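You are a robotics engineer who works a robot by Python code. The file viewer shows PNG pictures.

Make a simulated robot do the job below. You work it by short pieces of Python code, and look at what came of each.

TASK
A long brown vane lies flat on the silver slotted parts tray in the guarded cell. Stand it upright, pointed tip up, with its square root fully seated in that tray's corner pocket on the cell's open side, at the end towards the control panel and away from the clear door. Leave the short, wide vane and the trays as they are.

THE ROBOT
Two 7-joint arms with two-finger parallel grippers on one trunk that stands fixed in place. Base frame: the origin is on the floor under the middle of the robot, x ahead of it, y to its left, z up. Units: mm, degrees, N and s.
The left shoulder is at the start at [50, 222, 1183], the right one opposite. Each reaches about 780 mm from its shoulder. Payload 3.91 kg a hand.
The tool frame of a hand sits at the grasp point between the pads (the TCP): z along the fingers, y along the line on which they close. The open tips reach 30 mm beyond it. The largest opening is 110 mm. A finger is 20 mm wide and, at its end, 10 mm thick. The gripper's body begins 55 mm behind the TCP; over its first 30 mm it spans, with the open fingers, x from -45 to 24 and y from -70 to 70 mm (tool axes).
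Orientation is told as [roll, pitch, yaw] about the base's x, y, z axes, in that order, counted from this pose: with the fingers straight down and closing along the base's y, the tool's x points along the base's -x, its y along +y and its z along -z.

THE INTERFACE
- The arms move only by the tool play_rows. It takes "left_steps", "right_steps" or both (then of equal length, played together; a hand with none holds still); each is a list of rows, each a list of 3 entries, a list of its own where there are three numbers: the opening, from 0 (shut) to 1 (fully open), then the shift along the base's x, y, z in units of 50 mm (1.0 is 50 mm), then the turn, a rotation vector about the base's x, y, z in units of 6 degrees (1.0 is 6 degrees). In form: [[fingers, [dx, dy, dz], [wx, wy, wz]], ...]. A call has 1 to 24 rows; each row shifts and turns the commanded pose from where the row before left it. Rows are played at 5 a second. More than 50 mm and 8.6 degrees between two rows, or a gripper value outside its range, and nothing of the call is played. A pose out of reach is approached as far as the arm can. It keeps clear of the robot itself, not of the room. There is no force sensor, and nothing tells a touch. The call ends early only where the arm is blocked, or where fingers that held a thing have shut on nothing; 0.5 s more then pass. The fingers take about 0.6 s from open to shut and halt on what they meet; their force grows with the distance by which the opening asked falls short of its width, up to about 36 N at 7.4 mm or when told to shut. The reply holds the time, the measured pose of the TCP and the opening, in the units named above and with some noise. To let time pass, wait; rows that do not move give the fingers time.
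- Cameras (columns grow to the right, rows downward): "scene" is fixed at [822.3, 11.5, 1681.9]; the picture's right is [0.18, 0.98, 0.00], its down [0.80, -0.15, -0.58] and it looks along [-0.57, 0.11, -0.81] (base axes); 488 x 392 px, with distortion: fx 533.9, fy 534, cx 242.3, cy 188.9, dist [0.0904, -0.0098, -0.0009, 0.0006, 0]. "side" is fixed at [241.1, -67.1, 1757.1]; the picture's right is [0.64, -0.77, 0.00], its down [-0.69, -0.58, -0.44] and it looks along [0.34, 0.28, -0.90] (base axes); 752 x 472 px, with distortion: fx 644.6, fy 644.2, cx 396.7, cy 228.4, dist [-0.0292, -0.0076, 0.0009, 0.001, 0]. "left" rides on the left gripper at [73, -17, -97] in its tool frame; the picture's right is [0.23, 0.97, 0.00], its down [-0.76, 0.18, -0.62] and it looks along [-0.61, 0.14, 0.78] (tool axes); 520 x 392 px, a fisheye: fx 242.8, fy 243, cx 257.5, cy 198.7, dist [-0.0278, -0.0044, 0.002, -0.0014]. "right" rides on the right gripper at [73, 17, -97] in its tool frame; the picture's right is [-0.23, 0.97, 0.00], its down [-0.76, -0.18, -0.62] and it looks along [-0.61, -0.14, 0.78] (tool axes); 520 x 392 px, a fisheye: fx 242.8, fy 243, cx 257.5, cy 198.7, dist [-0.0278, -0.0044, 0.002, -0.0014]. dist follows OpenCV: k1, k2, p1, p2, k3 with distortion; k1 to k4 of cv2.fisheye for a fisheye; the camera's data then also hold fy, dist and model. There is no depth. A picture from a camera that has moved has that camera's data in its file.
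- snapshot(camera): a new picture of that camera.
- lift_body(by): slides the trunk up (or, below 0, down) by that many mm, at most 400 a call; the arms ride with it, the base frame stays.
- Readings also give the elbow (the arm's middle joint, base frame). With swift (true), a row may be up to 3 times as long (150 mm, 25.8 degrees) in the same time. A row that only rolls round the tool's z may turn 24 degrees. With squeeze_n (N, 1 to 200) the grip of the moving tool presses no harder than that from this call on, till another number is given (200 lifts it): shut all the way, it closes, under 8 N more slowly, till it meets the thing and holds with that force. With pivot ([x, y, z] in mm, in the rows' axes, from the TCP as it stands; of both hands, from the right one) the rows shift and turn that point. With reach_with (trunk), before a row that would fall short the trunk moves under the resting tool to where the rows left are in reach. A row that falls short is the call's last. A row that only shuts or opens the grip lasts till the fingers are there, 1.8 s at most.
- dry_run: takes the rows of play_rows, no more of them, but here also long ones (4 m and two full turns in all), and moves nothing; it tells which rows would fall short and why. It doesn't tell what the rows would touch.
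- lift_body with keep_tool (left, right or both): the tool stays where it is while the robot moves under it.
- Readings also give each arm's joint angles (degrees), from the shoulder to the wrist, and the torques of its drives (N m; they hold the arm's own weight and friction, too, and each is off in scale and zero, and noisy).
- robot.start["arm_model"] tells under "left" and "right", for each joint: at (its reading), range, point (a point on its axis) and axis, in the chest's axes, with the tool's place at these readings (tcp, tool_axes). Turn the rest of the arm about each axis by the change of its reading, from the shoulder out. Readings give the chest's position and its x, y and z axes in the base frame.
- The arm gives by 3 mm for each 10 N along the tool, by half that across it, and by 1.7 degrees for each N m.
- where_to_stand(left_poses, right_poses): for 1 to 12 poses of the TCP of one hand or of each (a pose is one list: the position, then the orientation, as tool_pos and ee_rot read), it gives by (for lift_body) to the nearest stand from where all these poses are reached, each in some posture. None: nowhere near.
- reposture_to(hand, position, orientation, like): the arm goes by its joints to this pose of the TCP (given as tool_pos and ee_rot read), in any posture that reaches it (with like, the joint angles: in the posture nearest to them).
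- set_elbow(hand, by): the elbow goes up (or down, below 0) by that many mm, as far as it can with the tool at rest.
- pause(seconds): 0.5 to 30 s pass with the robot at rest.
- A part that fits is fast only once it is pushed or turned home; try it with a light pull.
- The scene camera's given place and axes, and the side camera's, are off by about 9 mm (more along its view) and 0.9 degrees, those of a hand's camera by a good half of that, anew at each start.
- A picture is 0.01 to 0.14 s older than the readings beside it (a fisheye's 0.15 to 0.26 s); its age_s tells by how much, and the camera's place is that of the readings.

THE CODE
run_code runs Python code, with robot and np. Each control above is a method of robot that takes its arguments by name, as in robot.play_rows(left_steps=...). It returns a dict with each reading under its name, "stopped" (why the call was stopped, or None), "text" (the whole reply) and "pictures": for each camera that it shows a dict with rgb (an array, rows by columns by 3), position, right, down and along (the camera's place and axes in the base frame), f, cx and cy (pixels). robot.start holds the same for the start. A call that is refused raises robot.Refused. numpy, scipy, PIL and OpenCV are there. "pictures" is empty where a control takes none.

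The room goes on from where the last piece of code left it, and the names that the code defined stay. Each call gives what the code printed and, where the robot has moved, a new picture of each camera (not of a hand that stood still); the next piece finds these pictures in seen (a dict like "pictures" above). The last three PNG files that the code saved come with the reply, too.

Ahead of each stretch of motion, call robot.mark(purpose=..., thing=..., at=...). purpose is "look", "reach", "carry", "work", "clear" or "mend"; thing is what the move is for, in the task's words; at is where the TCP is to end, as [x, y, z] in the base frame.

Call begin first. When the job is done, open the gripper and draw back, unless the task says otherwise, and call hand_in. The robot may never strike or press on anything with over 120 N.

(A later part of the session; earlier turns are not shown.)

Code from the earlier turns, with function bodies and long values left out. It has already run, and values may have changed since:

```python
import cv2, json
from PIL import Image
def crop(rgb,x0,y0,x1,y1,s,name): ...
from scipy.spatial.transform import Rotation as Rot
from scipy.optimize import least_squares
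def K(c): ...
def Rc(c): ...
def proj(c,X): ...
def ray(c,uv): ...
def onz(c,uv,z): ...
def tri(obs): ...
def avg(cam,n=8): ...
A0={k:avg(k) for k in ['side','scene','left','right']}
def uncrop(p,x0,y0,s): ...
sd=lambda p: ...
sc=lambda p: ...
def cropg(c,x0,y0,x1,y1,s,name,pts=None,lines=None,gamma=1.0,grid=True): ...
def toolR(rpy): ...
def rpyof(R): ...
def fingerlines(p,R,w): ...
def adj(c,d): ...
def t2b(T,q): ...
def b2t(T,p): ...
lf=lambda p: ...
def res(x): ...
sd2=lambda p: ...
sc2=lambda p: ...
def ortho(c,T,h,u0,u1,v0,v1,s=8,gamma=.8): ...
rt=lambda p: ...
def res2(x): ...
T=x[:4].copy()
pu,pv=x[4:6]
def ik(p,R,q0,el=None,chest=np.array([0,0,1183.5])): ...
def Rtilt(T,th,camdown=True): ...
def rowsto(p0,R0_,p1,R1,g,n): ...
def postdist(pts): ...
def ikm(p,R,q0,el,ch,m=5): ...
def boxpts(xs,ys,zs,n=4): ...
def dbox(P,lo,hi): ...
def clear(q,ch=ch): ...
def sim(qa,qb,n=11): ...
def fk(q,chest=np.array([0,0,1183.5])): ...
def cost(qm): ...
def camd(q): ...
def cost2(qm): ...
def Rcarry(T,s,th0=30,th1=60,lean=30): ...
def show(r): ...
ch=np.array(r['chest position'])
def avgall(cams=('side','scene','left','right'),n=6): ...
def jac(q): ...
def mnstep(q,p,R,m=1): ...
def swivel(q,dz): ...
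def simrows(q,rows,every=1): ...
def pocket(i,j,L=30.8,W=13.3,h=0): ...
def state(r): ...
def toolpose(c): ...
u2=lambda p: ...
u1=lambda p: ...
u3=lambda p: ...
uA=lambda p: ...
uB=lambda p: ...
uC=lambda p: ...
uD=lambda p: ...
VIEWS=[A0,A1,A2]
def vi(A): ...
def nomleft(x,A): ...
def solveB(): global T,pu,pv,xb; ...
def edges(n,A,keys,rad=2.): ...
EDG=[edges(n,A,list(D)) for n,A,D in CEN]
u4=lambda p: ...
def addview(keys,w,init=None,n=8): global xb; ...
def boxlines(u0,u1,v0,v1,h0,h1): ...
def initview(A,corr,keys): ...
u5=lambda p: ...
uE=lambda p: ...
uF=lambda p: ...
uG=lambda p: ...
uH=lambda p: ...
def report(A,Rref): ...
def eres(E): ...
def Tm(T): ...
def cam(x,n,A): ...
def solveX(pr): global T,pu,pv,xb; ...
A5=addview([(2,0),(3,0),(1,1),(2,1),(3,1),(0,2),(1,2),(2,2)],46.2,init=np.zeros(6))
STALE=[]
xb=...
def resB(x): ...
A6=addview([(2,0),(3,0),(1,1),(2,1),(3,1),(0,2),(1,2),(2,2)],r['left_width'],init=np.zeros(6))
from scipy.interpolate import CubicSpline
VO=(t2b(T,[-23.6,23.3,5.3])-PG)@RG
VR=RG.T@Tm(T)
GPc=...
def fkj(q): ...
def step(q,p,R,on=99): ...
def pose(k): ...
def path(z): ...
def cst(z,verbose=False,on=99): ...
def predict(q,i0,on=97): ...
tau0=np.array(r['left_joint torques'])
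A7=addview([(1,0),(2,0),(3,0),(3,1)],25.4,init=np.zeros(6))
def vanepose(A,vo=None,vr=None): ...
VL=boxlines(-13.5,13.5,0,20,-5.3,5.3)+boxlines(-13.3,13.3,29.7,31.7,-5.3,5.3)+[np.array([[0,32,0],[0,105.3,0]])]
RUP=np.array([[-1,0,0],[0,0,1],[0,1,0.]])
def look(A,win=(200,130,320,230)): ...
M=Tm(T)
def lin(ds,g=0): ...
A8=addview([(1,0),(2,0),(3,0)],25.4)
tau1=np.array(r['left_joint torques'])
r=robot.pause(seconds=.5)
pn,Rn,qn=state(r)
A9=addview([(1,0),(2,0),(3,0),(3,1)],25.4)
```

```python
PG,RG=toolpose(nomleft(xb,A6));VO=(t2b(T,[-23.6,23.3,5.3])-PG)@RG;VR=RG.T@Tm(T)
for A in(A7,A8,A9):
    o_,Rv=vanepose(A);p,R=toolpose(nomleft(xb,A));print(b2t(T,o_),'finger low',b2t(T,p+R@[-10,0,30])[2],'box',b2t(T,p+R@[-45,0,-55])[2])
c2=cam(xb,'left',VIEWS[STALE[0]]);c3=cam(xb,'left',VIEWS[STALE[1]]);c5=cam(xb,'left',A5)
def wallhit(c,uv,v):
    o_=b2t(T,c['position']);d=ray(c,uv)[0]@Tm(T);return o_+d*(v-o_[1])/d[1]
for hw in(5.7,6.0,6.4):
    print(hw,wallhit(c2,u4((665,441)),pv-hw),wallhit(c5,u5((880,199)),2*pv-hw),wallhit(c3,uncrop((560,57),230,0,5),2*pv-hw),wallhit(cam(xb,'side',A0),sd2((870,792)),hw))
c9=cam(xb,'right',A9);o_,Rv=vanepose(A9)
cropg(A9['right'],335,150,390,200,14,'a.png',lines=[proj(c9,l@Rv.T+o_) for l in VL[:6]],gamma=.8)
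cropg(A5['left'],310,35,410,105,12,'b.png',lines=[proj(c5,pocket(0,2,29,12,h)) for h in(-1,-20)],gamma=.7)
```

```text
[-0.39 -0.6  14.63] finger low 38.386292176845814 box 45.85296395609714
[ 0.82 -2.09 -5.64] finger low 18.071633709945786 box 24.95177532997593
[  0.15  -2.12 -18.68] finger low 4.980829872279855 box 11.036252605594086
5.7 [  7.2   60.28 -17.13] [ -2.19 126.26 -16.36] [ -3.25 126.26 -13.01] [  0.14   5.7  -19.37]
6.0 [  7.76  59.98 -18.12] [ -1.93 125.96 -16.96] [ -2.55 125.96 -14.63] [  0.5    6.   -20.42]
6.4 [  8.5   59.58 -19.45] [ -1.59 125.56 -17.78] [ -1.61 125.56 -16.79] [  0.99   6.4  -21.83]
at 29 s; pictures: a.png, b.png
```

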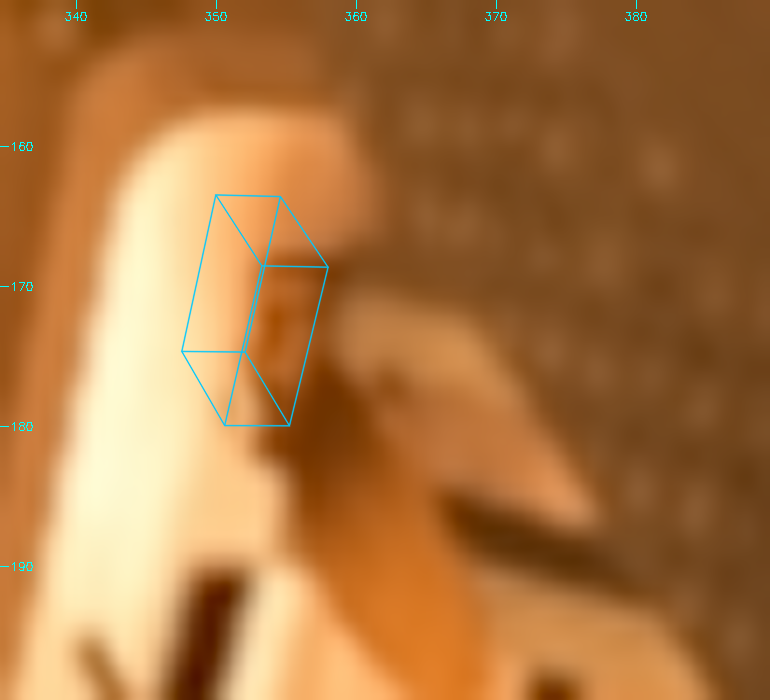

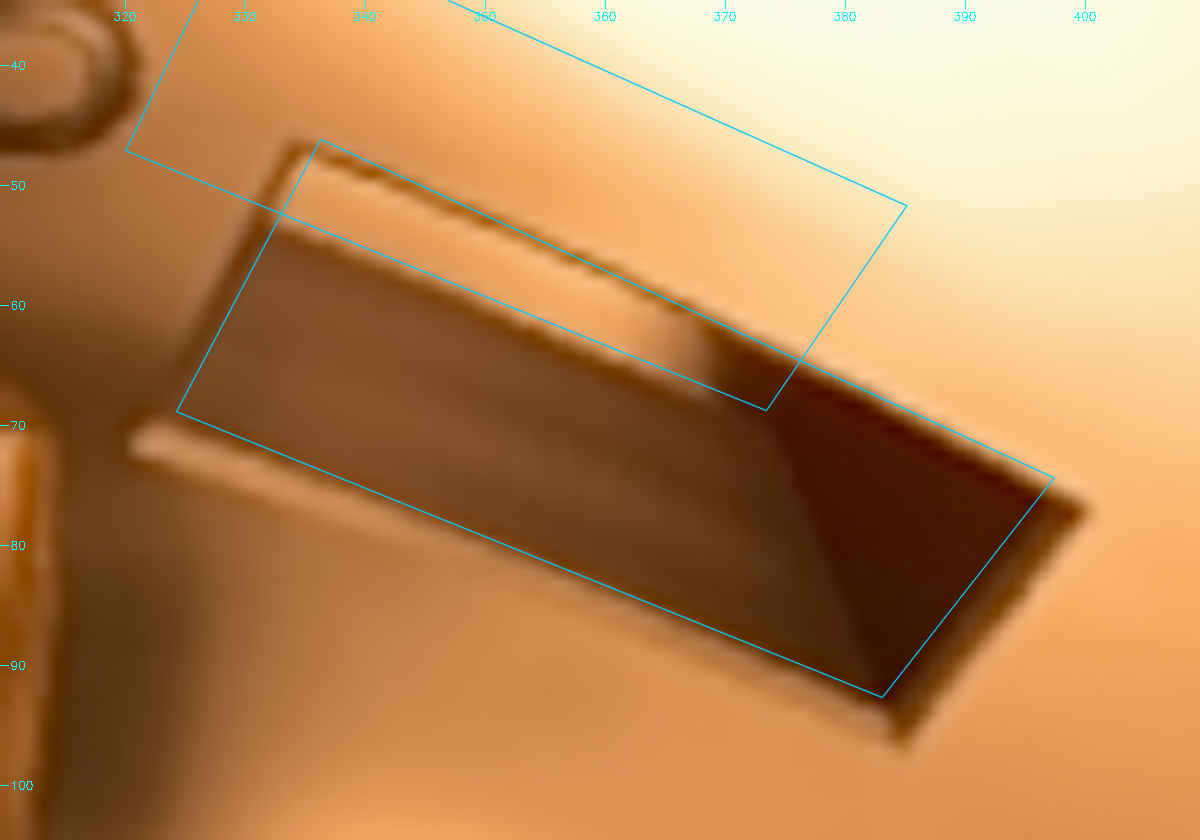

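```python
robot.mark(purpose='work',thing='long brown vane',at=[float(v) for v in A9['p']])
piv=t2b(T,[0,0,-10])-A9['p']
rows=[[0,[0,0,-7/4/50],list(M[:,0]*1.8/4/6)] for i in range(4)]
r=robot.play_rows(left_steps=rows+[[0,[0,0,0],[0,0,0]]],pivot=piv.tolist());show(r);pn,Rn,qn=state(r);print(np.array(r['left_joint torques'])-tau1,clear(qn,ch))
A10=addview([(1,0),(2,0),(3,0),(3,1)],25.4);look(A10,(200,50,320,230));print(b2t(T,vanepose(A9)[0]))
```

```text
None {'clock': 29.6, 'left_tool_pos': [560.4, 105.2, 1027.4], 'left_ee_rot': [-1.2, 63.0, 75.8], 'left_width': 25.4, 'left_joint angles': [58.9, 9.5, -13.7, 37.7, 80.1, -103.4, 88.7], 'left_joint torques': [7.86, 0.86, -1.45, 1.43, -2.29, 0.24, -0.08], 'left_elbow': [311.9, 266.2, 1103.7], "left joints allow a turn about the tool's z of": [260.0, -80.0], 'chest position': [-1.0, -1.1, 1239.7]}
[-8.02  0.9  -3.58 -4.46 -3.42  0.23  0.  ] {'tcp': array([ 562.,  103., 1025.]), 'el': array([ 312.,  266., 1104.]), 'post': 110, 'arm': 66, 'tab': 1, 'rh': 252, 'body': 357}
cost 211.9301997909365 1256 [554.64  79.15 999.1  -13.11  53.98  65.95  31.33  12.88] 
 [[  5.47  -1.56   3.27  -0.44  -0.14  -0.44]
 [-12.31  -0.84   9.51  -0.32  -0.98   0.15]
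 [ -3.29  -4.5    7.11   0.49  -0.2    0.07]
 [ -2.03   0.38  14.66  -0.14   0.02  -0.43]] [ 23.17  45.96  25.23 -63.43] 
 [[-0.3  -0.44 -0.47  0.03 -0.05 -0.04]
 [ 0.31  0.27 -0.32 -0.08 -0.02  0.03]
 [ 0.    0.   -0.   -0.    0.   -0.  ]
 [ 0.21 -0.07 -0.41  0.03 -0.03  0.02]
 [ 0.   -0.   -0.   -0.    0.    0.  ]
 [-0.11 -0.46  0.04  0.23  0.03 -0.05]
 [-2.26  0.03  0.47  0.15 -0.09  0.5 ]
 [-0.58  0.54  0.14 -0.1  -0.13 -0.02]
 [ 0.17 -0.4  -0.2   0.27 -0.08  0.07]
 [ 1.14 -0.17  0.01 -0.1  -0.14 -0.09]
 [-0.08 -0.43 -0.31 -0.2   0.29 -0.02]
 [-0.1  -0.31  0.14 -0.05  0.02  0.02]
 [-0.64  0.05 -0.02  0.05  0.12  0.01]]
sd [0.36 0.65 0.71 0.09 0.14 0.16 0.15 0.11] [0.17 0.52 0.81 0.11 0.09 0.08] [0.26 0.2  0.14 0.9 ]
root end [  0.36  -2.57 -19.17] rot [ 0.29 -0.86 -0.23]
[  0.12  -2.29 -18.76]
at 30 s; pictures: scene, side, a.png, b.png, c.png
```

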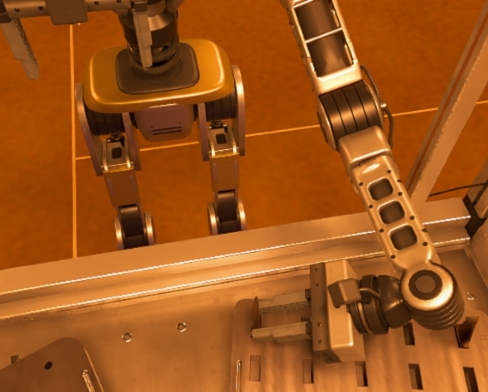

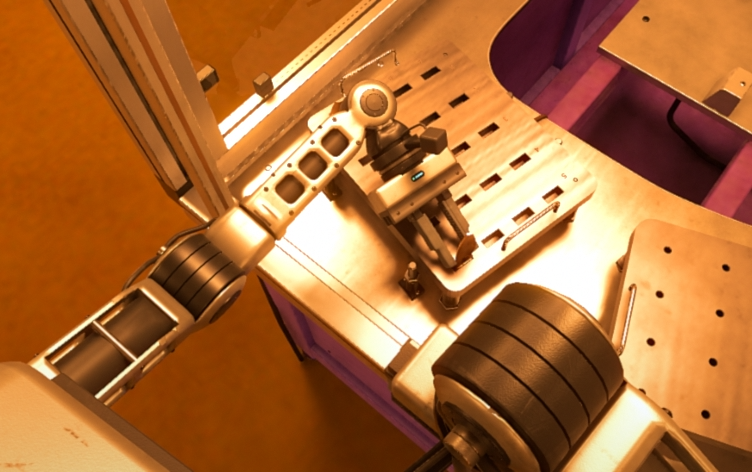

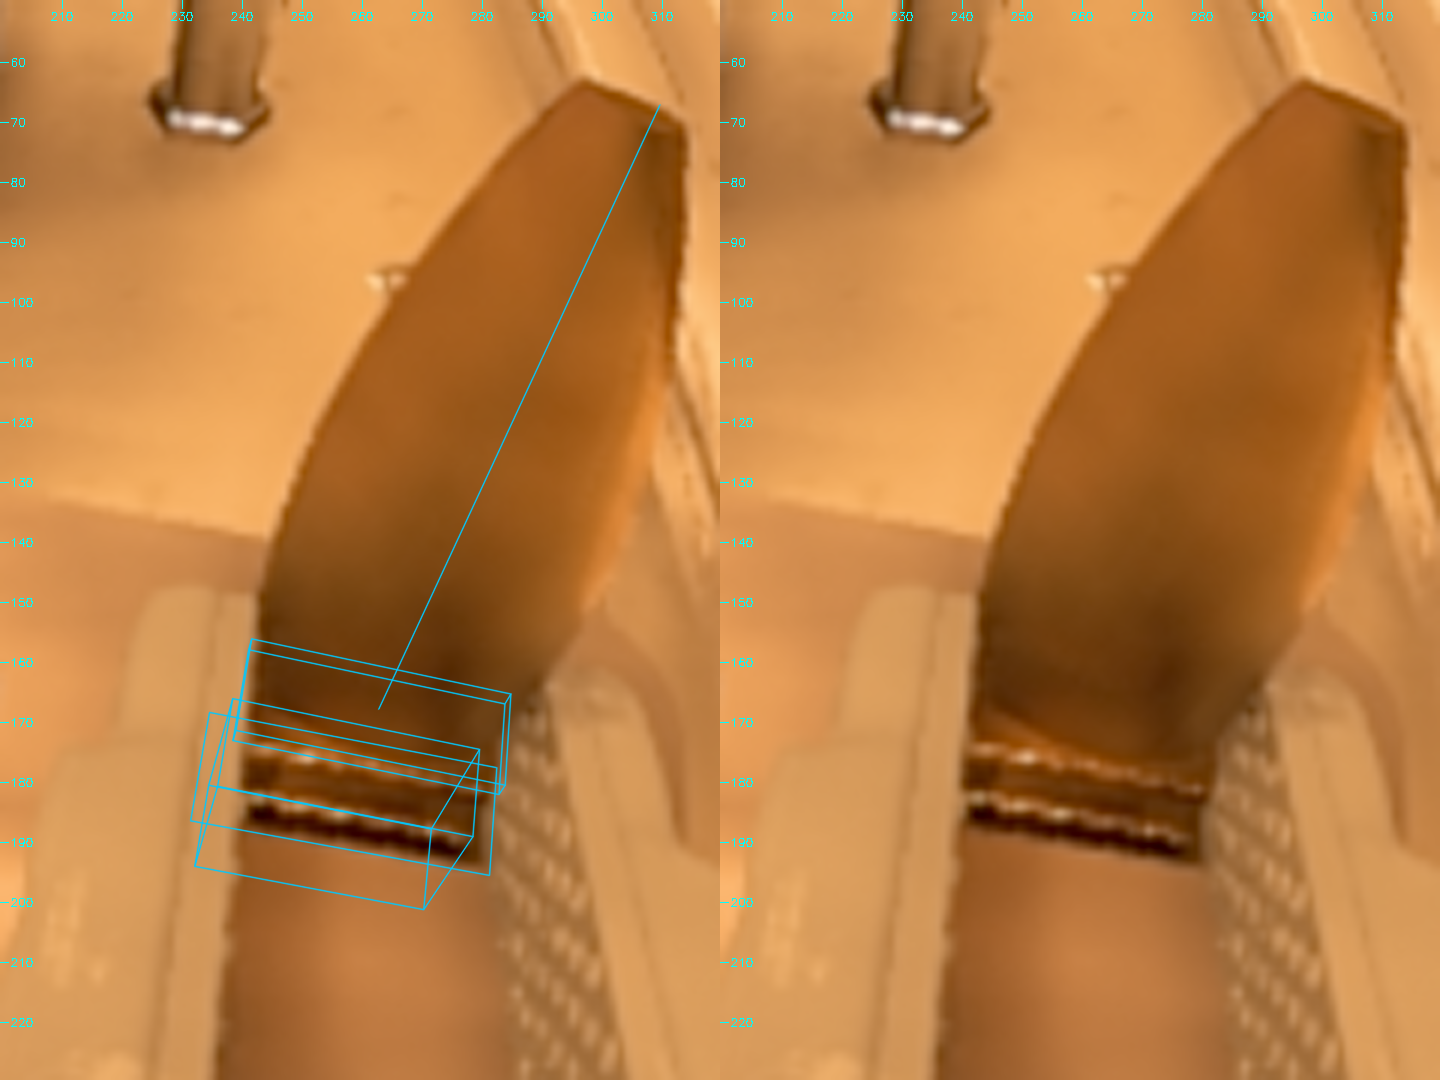

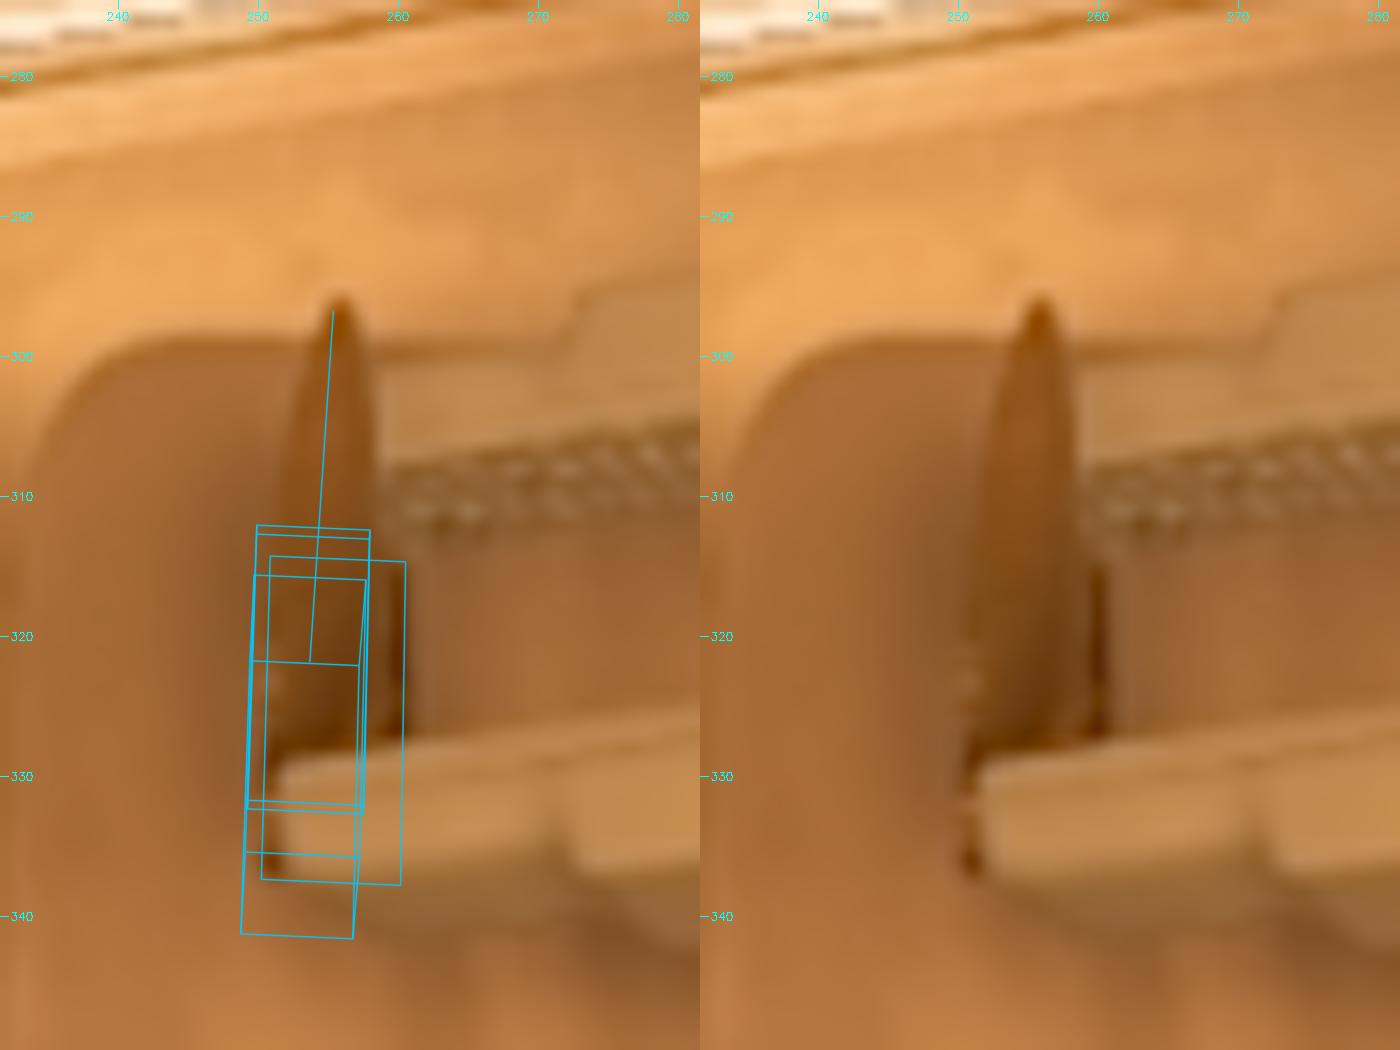

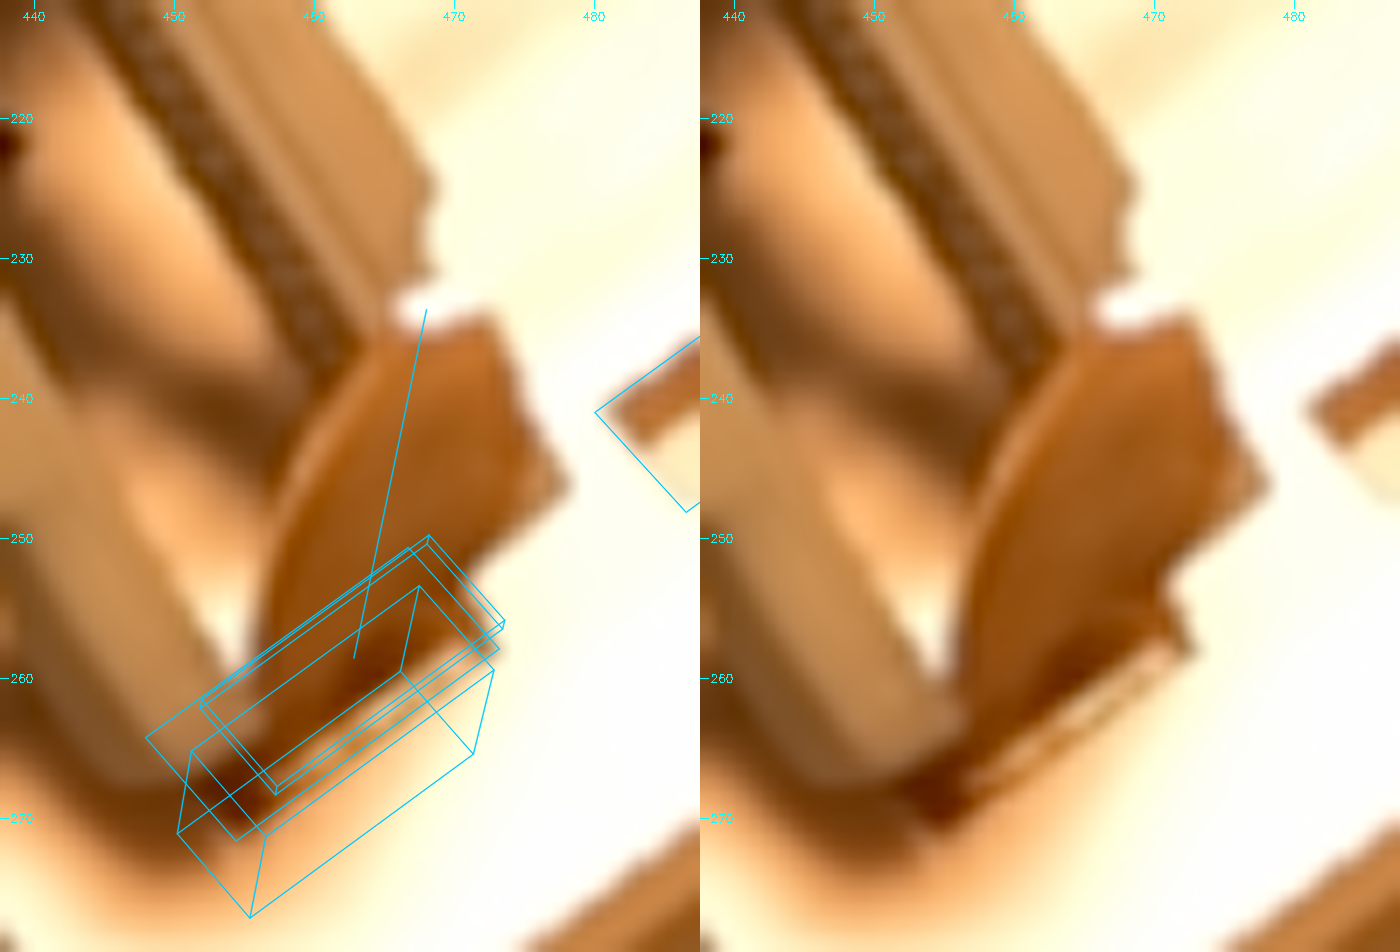

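```python
kA=np.array([0,0,13.5,63,0,180.])
def outpath(z,n=12):
    ks=np.vstack([kA,z.reshape(-1,6)]);sp=CubicSpline(np.linspace(0,1,len(ks)),ks,bc_type='natural');return [pose(k) for k in sp(np.linspace(0,1,n+1))]
VS=t2b(T,[[a*(1 if h<60 else .5),b,h] for a in(-14.5,14.5) for b in(-5,5) for h in np.linspace(10,87,12)])
def outcost(z,verbose=False):
    q=qn.copy();PO=outpath(z);r=[]
    for i in range(4): q,_=step(q,*PO[0],98)
    for i,(p,R) in enumerate(PO[1:]):
        q,pts=step(q,p,R,98);G=GPc@R.T+p;V=(VS-p)@R
        dv=min(dbox(V,(-10,30,-55),(10,45,30)),dbox(V,(-10,-45,-55),(10,-30,30)),dbox(V,(-45,-70,-110),(25,70,-55)))
        arm=postdist(pts);po=dbox(G,(388,336,0),(425,370,3000));hg=G[:,2].min()-T[2];sv=dbox(b2t(T,G),(-20,250,0),(20,278,68));rh=dbox(G,(230,-140,1265),(385,5,1550));w=np.degrees(Rot.from_matrix(R@PO[i][1].T).as_rotvec())
        r+=[max(0,60-arm)*6,max(0,45-po)*4,max(0,13-dv)*15,max(0,10-hg)*10,max(0,30-sv)*5,max(0,70-rh)*4,max(0,-q[5]-112)*10]+list((p-PO[i][0])*.6)+list(w*3)
        if verbose: print(i,q.round(),'arm %.0f post %.0f vane %.0f hg %.0f short %.0f rh %.0f'%(arm,po,dv,hg,sv,rh),p.round())
    return np.r_[r,max(0,75-dv)*5]
o=least_squares(outcost,np.array([[-3,0,85,58,5,180],[-70,-20,150,48,15,180.]]).ravel(),max_nfev=40);print(o.x.reshape(-1,6));zo=o.x;outcost(zo,True)
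PO=outpath(zo);rowsO=[rowsto(*PO[i],*PO[i+1],.55,1)[0] for i in range(12)]
```

```text
[[-10.63 -38.74  89.07  61.58   1.16 179.69]
 [-51.77 -61.72 150.26  60.02   2.96 180.31]]
0 [  58.   12.  -19.   43.   87. -102.   93.] arm 60 post 151 vane 15 hg 18 short 50 rh 239 [ 559.   98. 1040.]
1 [  58.   12.  -20.   47.   88. -101.   96.] arm 61 post 150 vane 14 hg 31 short 65 rh 228 [ 556.   92. 1053.]
2 [  58.   12.  -21.   50.   89. -101.   99.] arm 63 post 148 vane 13 hg 43 short 80 rh 217 [ 553.   85. 1066.]
3 [  58.   12.  -21.   53.   89. -101.  102.] arm 64 post 147 vane 13 hg 56 short 95 rh 207 [ 550.   79. 1078.]
4 [  58.   13.  -22.   56.   90. -101.  105.] arm 65 post 144 vane 16 hg 68 short 110 rh 197 [ 546.   74. 1091.]
5 [  58.   13.  -22.   59.   91. -101.  108.] arm 66 post 141 vane 15 hg 80 short 124 rh 188 [ 541.   70. 1102.]
6 [  58.   13.  -22.   62.   92. -100.  111.] arm 66 post 137 vane 22 hg 91 short 137 rh 179 [ 535.   66. 1114.]
7 [  58.   14.  -22.   66.   92. -100.  113.] arm 65 post 131 vane 32 hg 101 short 150 rh 170 [ 528.   63. 1124.]
8 [  58.   14.  -22.   69.   93. -100.  116.] arm 64 post 125 vane 44 hg 111 short 162 rh 159 [ 521.   61. 1135.]
9 [  57.   15.  -22.   72.   93. -100.  119.] arm 63 post 119 vane 54 hg 121 short 174 rh 148 [ 513.   59. 1145.]
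10 [  57.   16.  -22.   76.   94. -100.  122.] arm 62 post 112 vane 64 hg 131 short 185 rh 138 [ 504.   58. 1155.]
11 [  57.   16.  -22.   79.   95. -100.  124.] arm 61 post 106 vane 75 hg 140 short 197 rh 128 [ 495.   56. 1164.]
at 30 s; pictures: none, as the robot has not moved
```

```python
zo=np.array([-6,-32,92,61,2,180,-48,-58,152,59,4,180.]);outcost(zo,True)
PO=outpath(zo);rowsO=[rowsto(*PO[i],*PO[i+1],.58,1)[0] for i in range(12)]
robot.mark(purpose='clear',thing='long brown vane',at=[float(v) for v in PO[-1][0]])
rows=[[0,[0,0,10/2/50],list(-M[:,0]*1.8/2/6)] for i in range(2)]+[[.58,[0,0,0],[0,0,0]]]
r=robot.play_rows(left_steps=rows,pivot=piv.tolist());show(r)
d=robot.dry_run(left_steps=rowsO)['text'];print(d)
if r['left_width']>58 and 'every row' in d:
    r=robot.play_rows(left_steps=rowsO);show(r);pn,Rn,qn=state(r);print(clear(qn,ch))
```

```text
0 [  59.   12.  -19.   42.   87. -102.   93.] arm 59 post 152 vane 15 hg 18 short 50 rh 240 [ 560.  100. 1040.]
1 [  59.   12.  -20.   46.   88. -102.   96.] arm 60 post 151 vane 15 hg 32 short 66 rh 230 [ 559.   94. 1054.]
2 [  59.   12.  -21.   48.   89. -101.   99.] arm 61 post 150 vane 15 hg 45 short 82 rh 220 [ 557.   89. 1068.]
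3 [  59.   13.  -21.   51.   89. -101.  101.] arm 62 post 149 vane 16 hg 58 short 97 rh 211 [ 555.   84. 1081.]
4 [  60.   13.  -22.   54.   90. -101.  104.] arm 63 post 147 vane 20 hg 71 short 112 rh 202 [ 551.   79. 1094.]
5 [  60.   13.  -22.   57.   91. -101.  107.] arm 63 post 143 vane 19 hg 82 short 127 rh 193 [ 547.   75. 1106.]
6 [  60.   14.  -22.   61.   91. -101.  109.] arm 63 post 139 vane 24 hg 93 short 141 rh 184 [ 541.   71. 1117.]
7 [  59.   14.  -23.   64.   92. -100.  112.] arm 62 post 133 vane 33 hg 104 short 154 rh 175 [ 534.   68. 1128.]
8 [  59.   15.  -23.   68.   93. -100.  115.] arm 62 post 127 vane 43 hg 114 short 166 rh 163 [ 526.   66. 1138.]
9 [  59.   15.  -23.   71.   93. -100.  118.] arm 61 post 120 vane 54 hg 123 short 178 rh 152 [ 518.   63. 1148.]
10 [  58.   16.  -23.   75.   94. -100.  120.] arm 60 post 113 vane 65 hg 133 short 190 rh 141 [ 509.   61. 1157.]
11 [  58.   17.  -23.   78.   94. -100.  123.] arm 59 post 107 vane 75 hg 142 short 202 rh 130 [ 500.   59. 1167.]
None {'clock': 30.7, 'left_tool_pos': [560.8, 104.8, 1025.5], 'left_ee_rot': [0.0, 63.2, 77.0], 'left_width': 63.7, 'left_joint angles': [58.3, 9.7, -13.2, 38.9, 80.1, -103.6, 89.8], 'left_joint torques': [15.62, -0.06, 1.51, 5.27, 0.84, 0.0, -0.11], 'left_elbow': [307.7, 265.1, 1102.0], "left joints allow a turn about the tool's z of": [260.0, -80.0], 'chest position': [0.7, -0.7, 1239.3]}
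every row is in reach
None {'clock': 33.6, 'left_tool_pos': [499.0, 59.4, 1167.5], 'left_ee_rot': [-7.5, 58.8, 70.9], 'left_width': 63.7, 'left_joint angles': [57.8, 16.3, -22.2, 78.3, 93.9, -100.0, 123.3], 'left_joint torques': [14.17, 0.2, 3.39, 4.03, 0.77, 0.34, -0.1], 'left_elbow': [301.8, 300.2, 1101.7], "left joints allow a turn about the tool's z of": [290.0, -50.0], 'chest position': [0.6, -0.8, 1239.6]}
{'tcp': array([ 499.,   59., 1166.]), 'el': array([ 303.,  298., 1101.]), 'post': 76, 'arm': 60, 'tab': 136, 'rh': 126, 'body': 295}
at 34 s; pictures: scene, left, side
```

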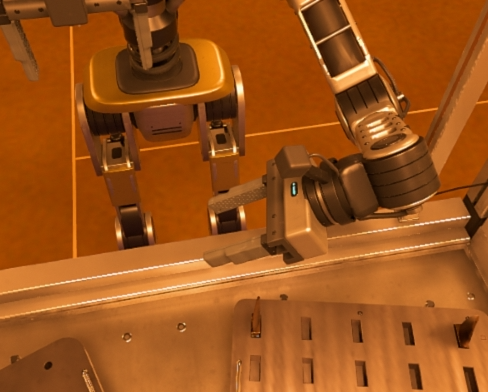

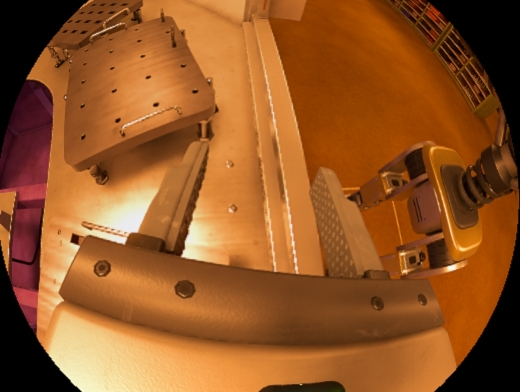

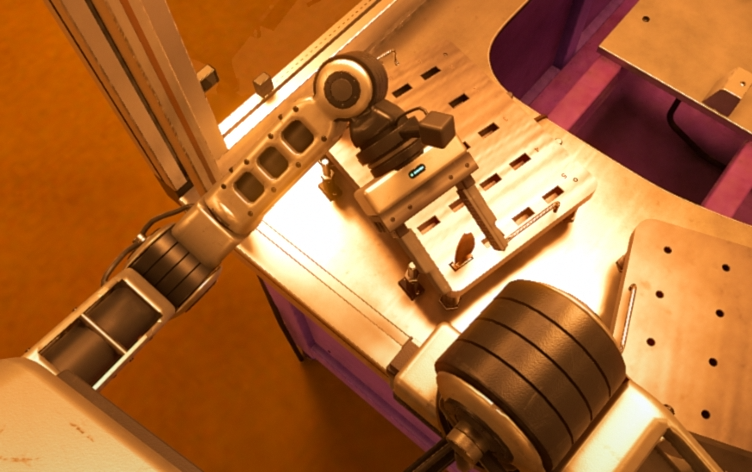

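```python
AF=avgall(('side','scene'))
def pair(n,w,s,f,As):
    ims=[]
    for A in As: cropg(A[n],*w,s,f,gamma=.75);ims.append(np.array(Image.open(f)))
    Image.fromarray(np.hstack(ims)).save(f)
pair('side',(438,222,488,280),14,'a.png',(A10,AF));pair('scene',(232,285,282,345),14,'b.png',(A10,AF));pair('scene',(430,300,488,370),10,'c.png',(A0,AF))
for A in(A0,AF):
    E=edges('scene',A,[(1,0),(1,1),(0,3),(1,3)]);print(np.linalg.lstsq(np.c_[E[5],np.ones(len(E[5]))],eres(E),rcond=None)[0])
print(cv2.phaseCorrelate(A0['side']['f32'][230:430,640:750].mean(2).astype(float),AF['side']['f32'][230:430,640:750].mean(2).astype(float)))
```

```text
[-0.02  0.05 -0.09]
[-0.04  0.05 -0.11]
((0.014876750498878266, 0.09024181903596684), 0.5700615750936974)
at 34 s; pictures: a.png, b.png, c.png
```

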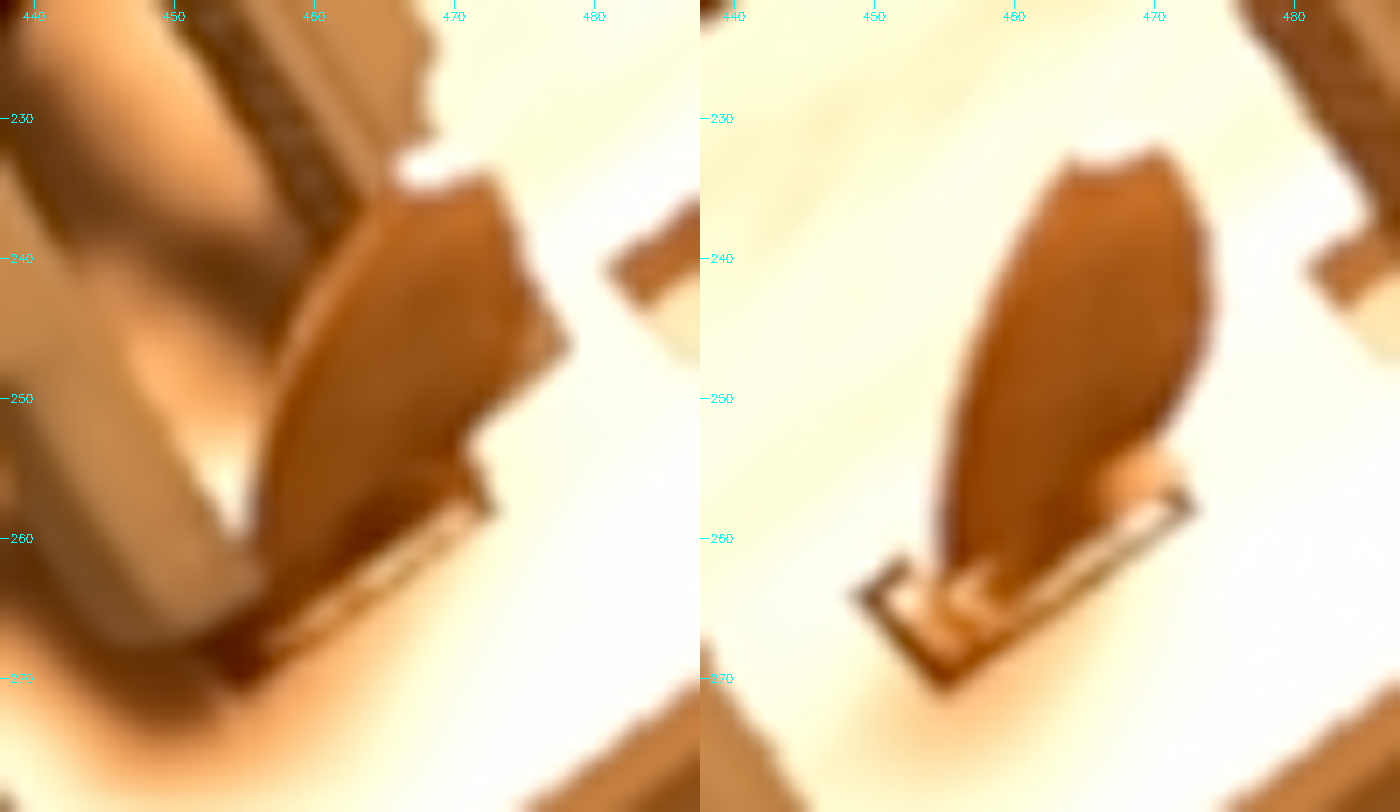

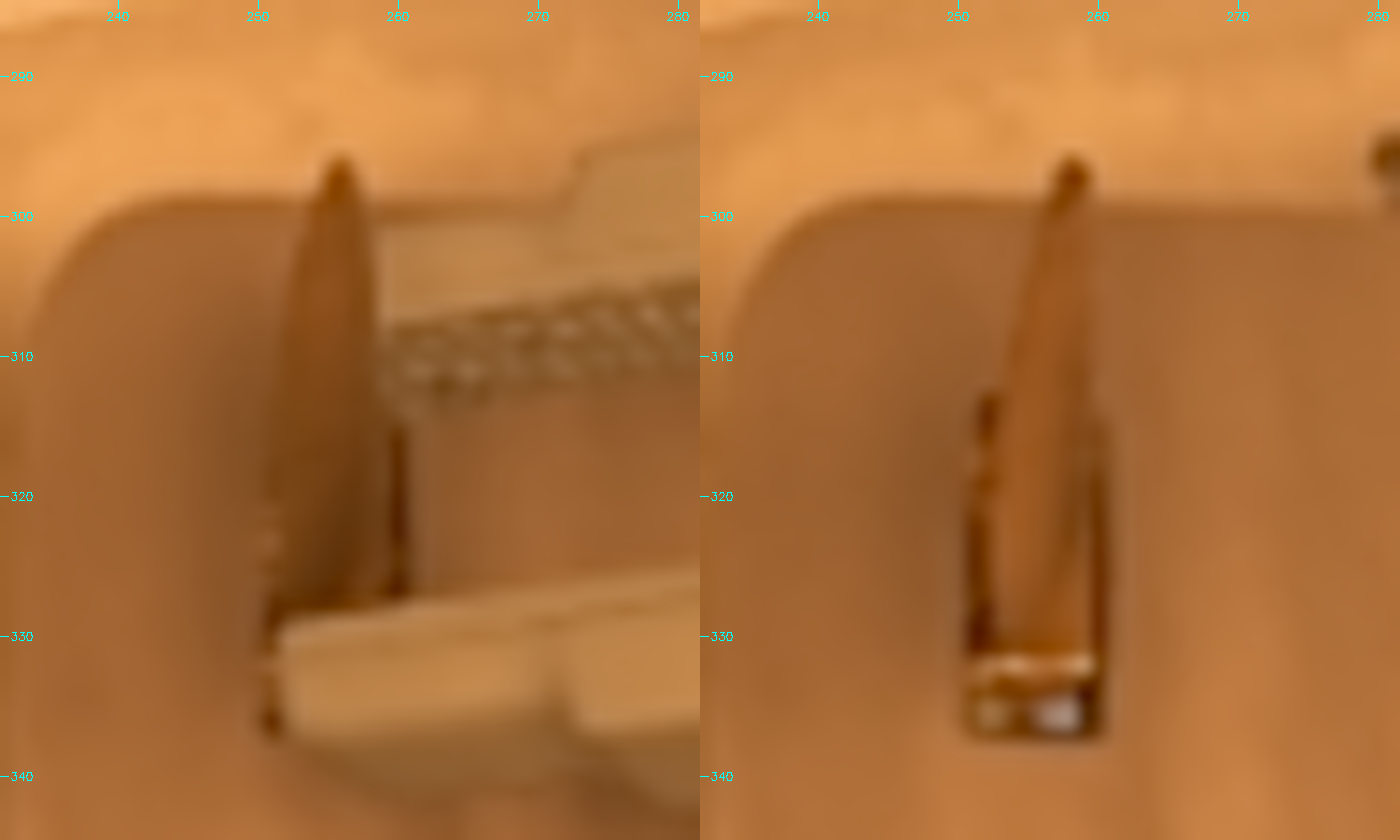

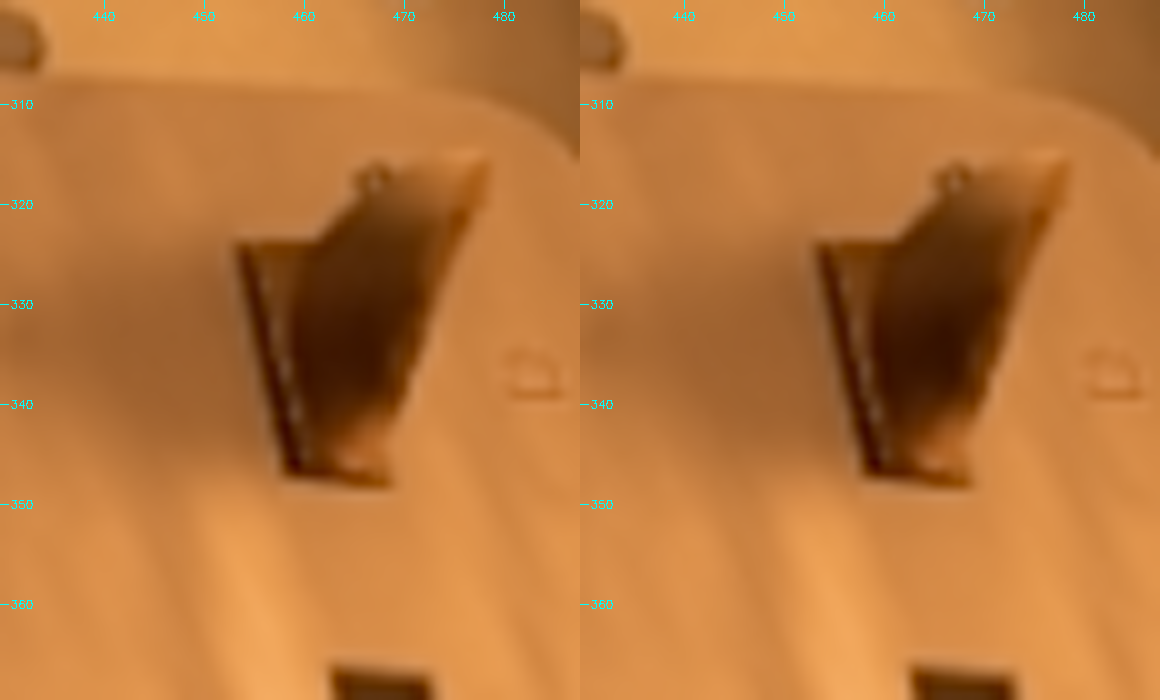

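Request:
hand_in()

```text
Handed in.
```

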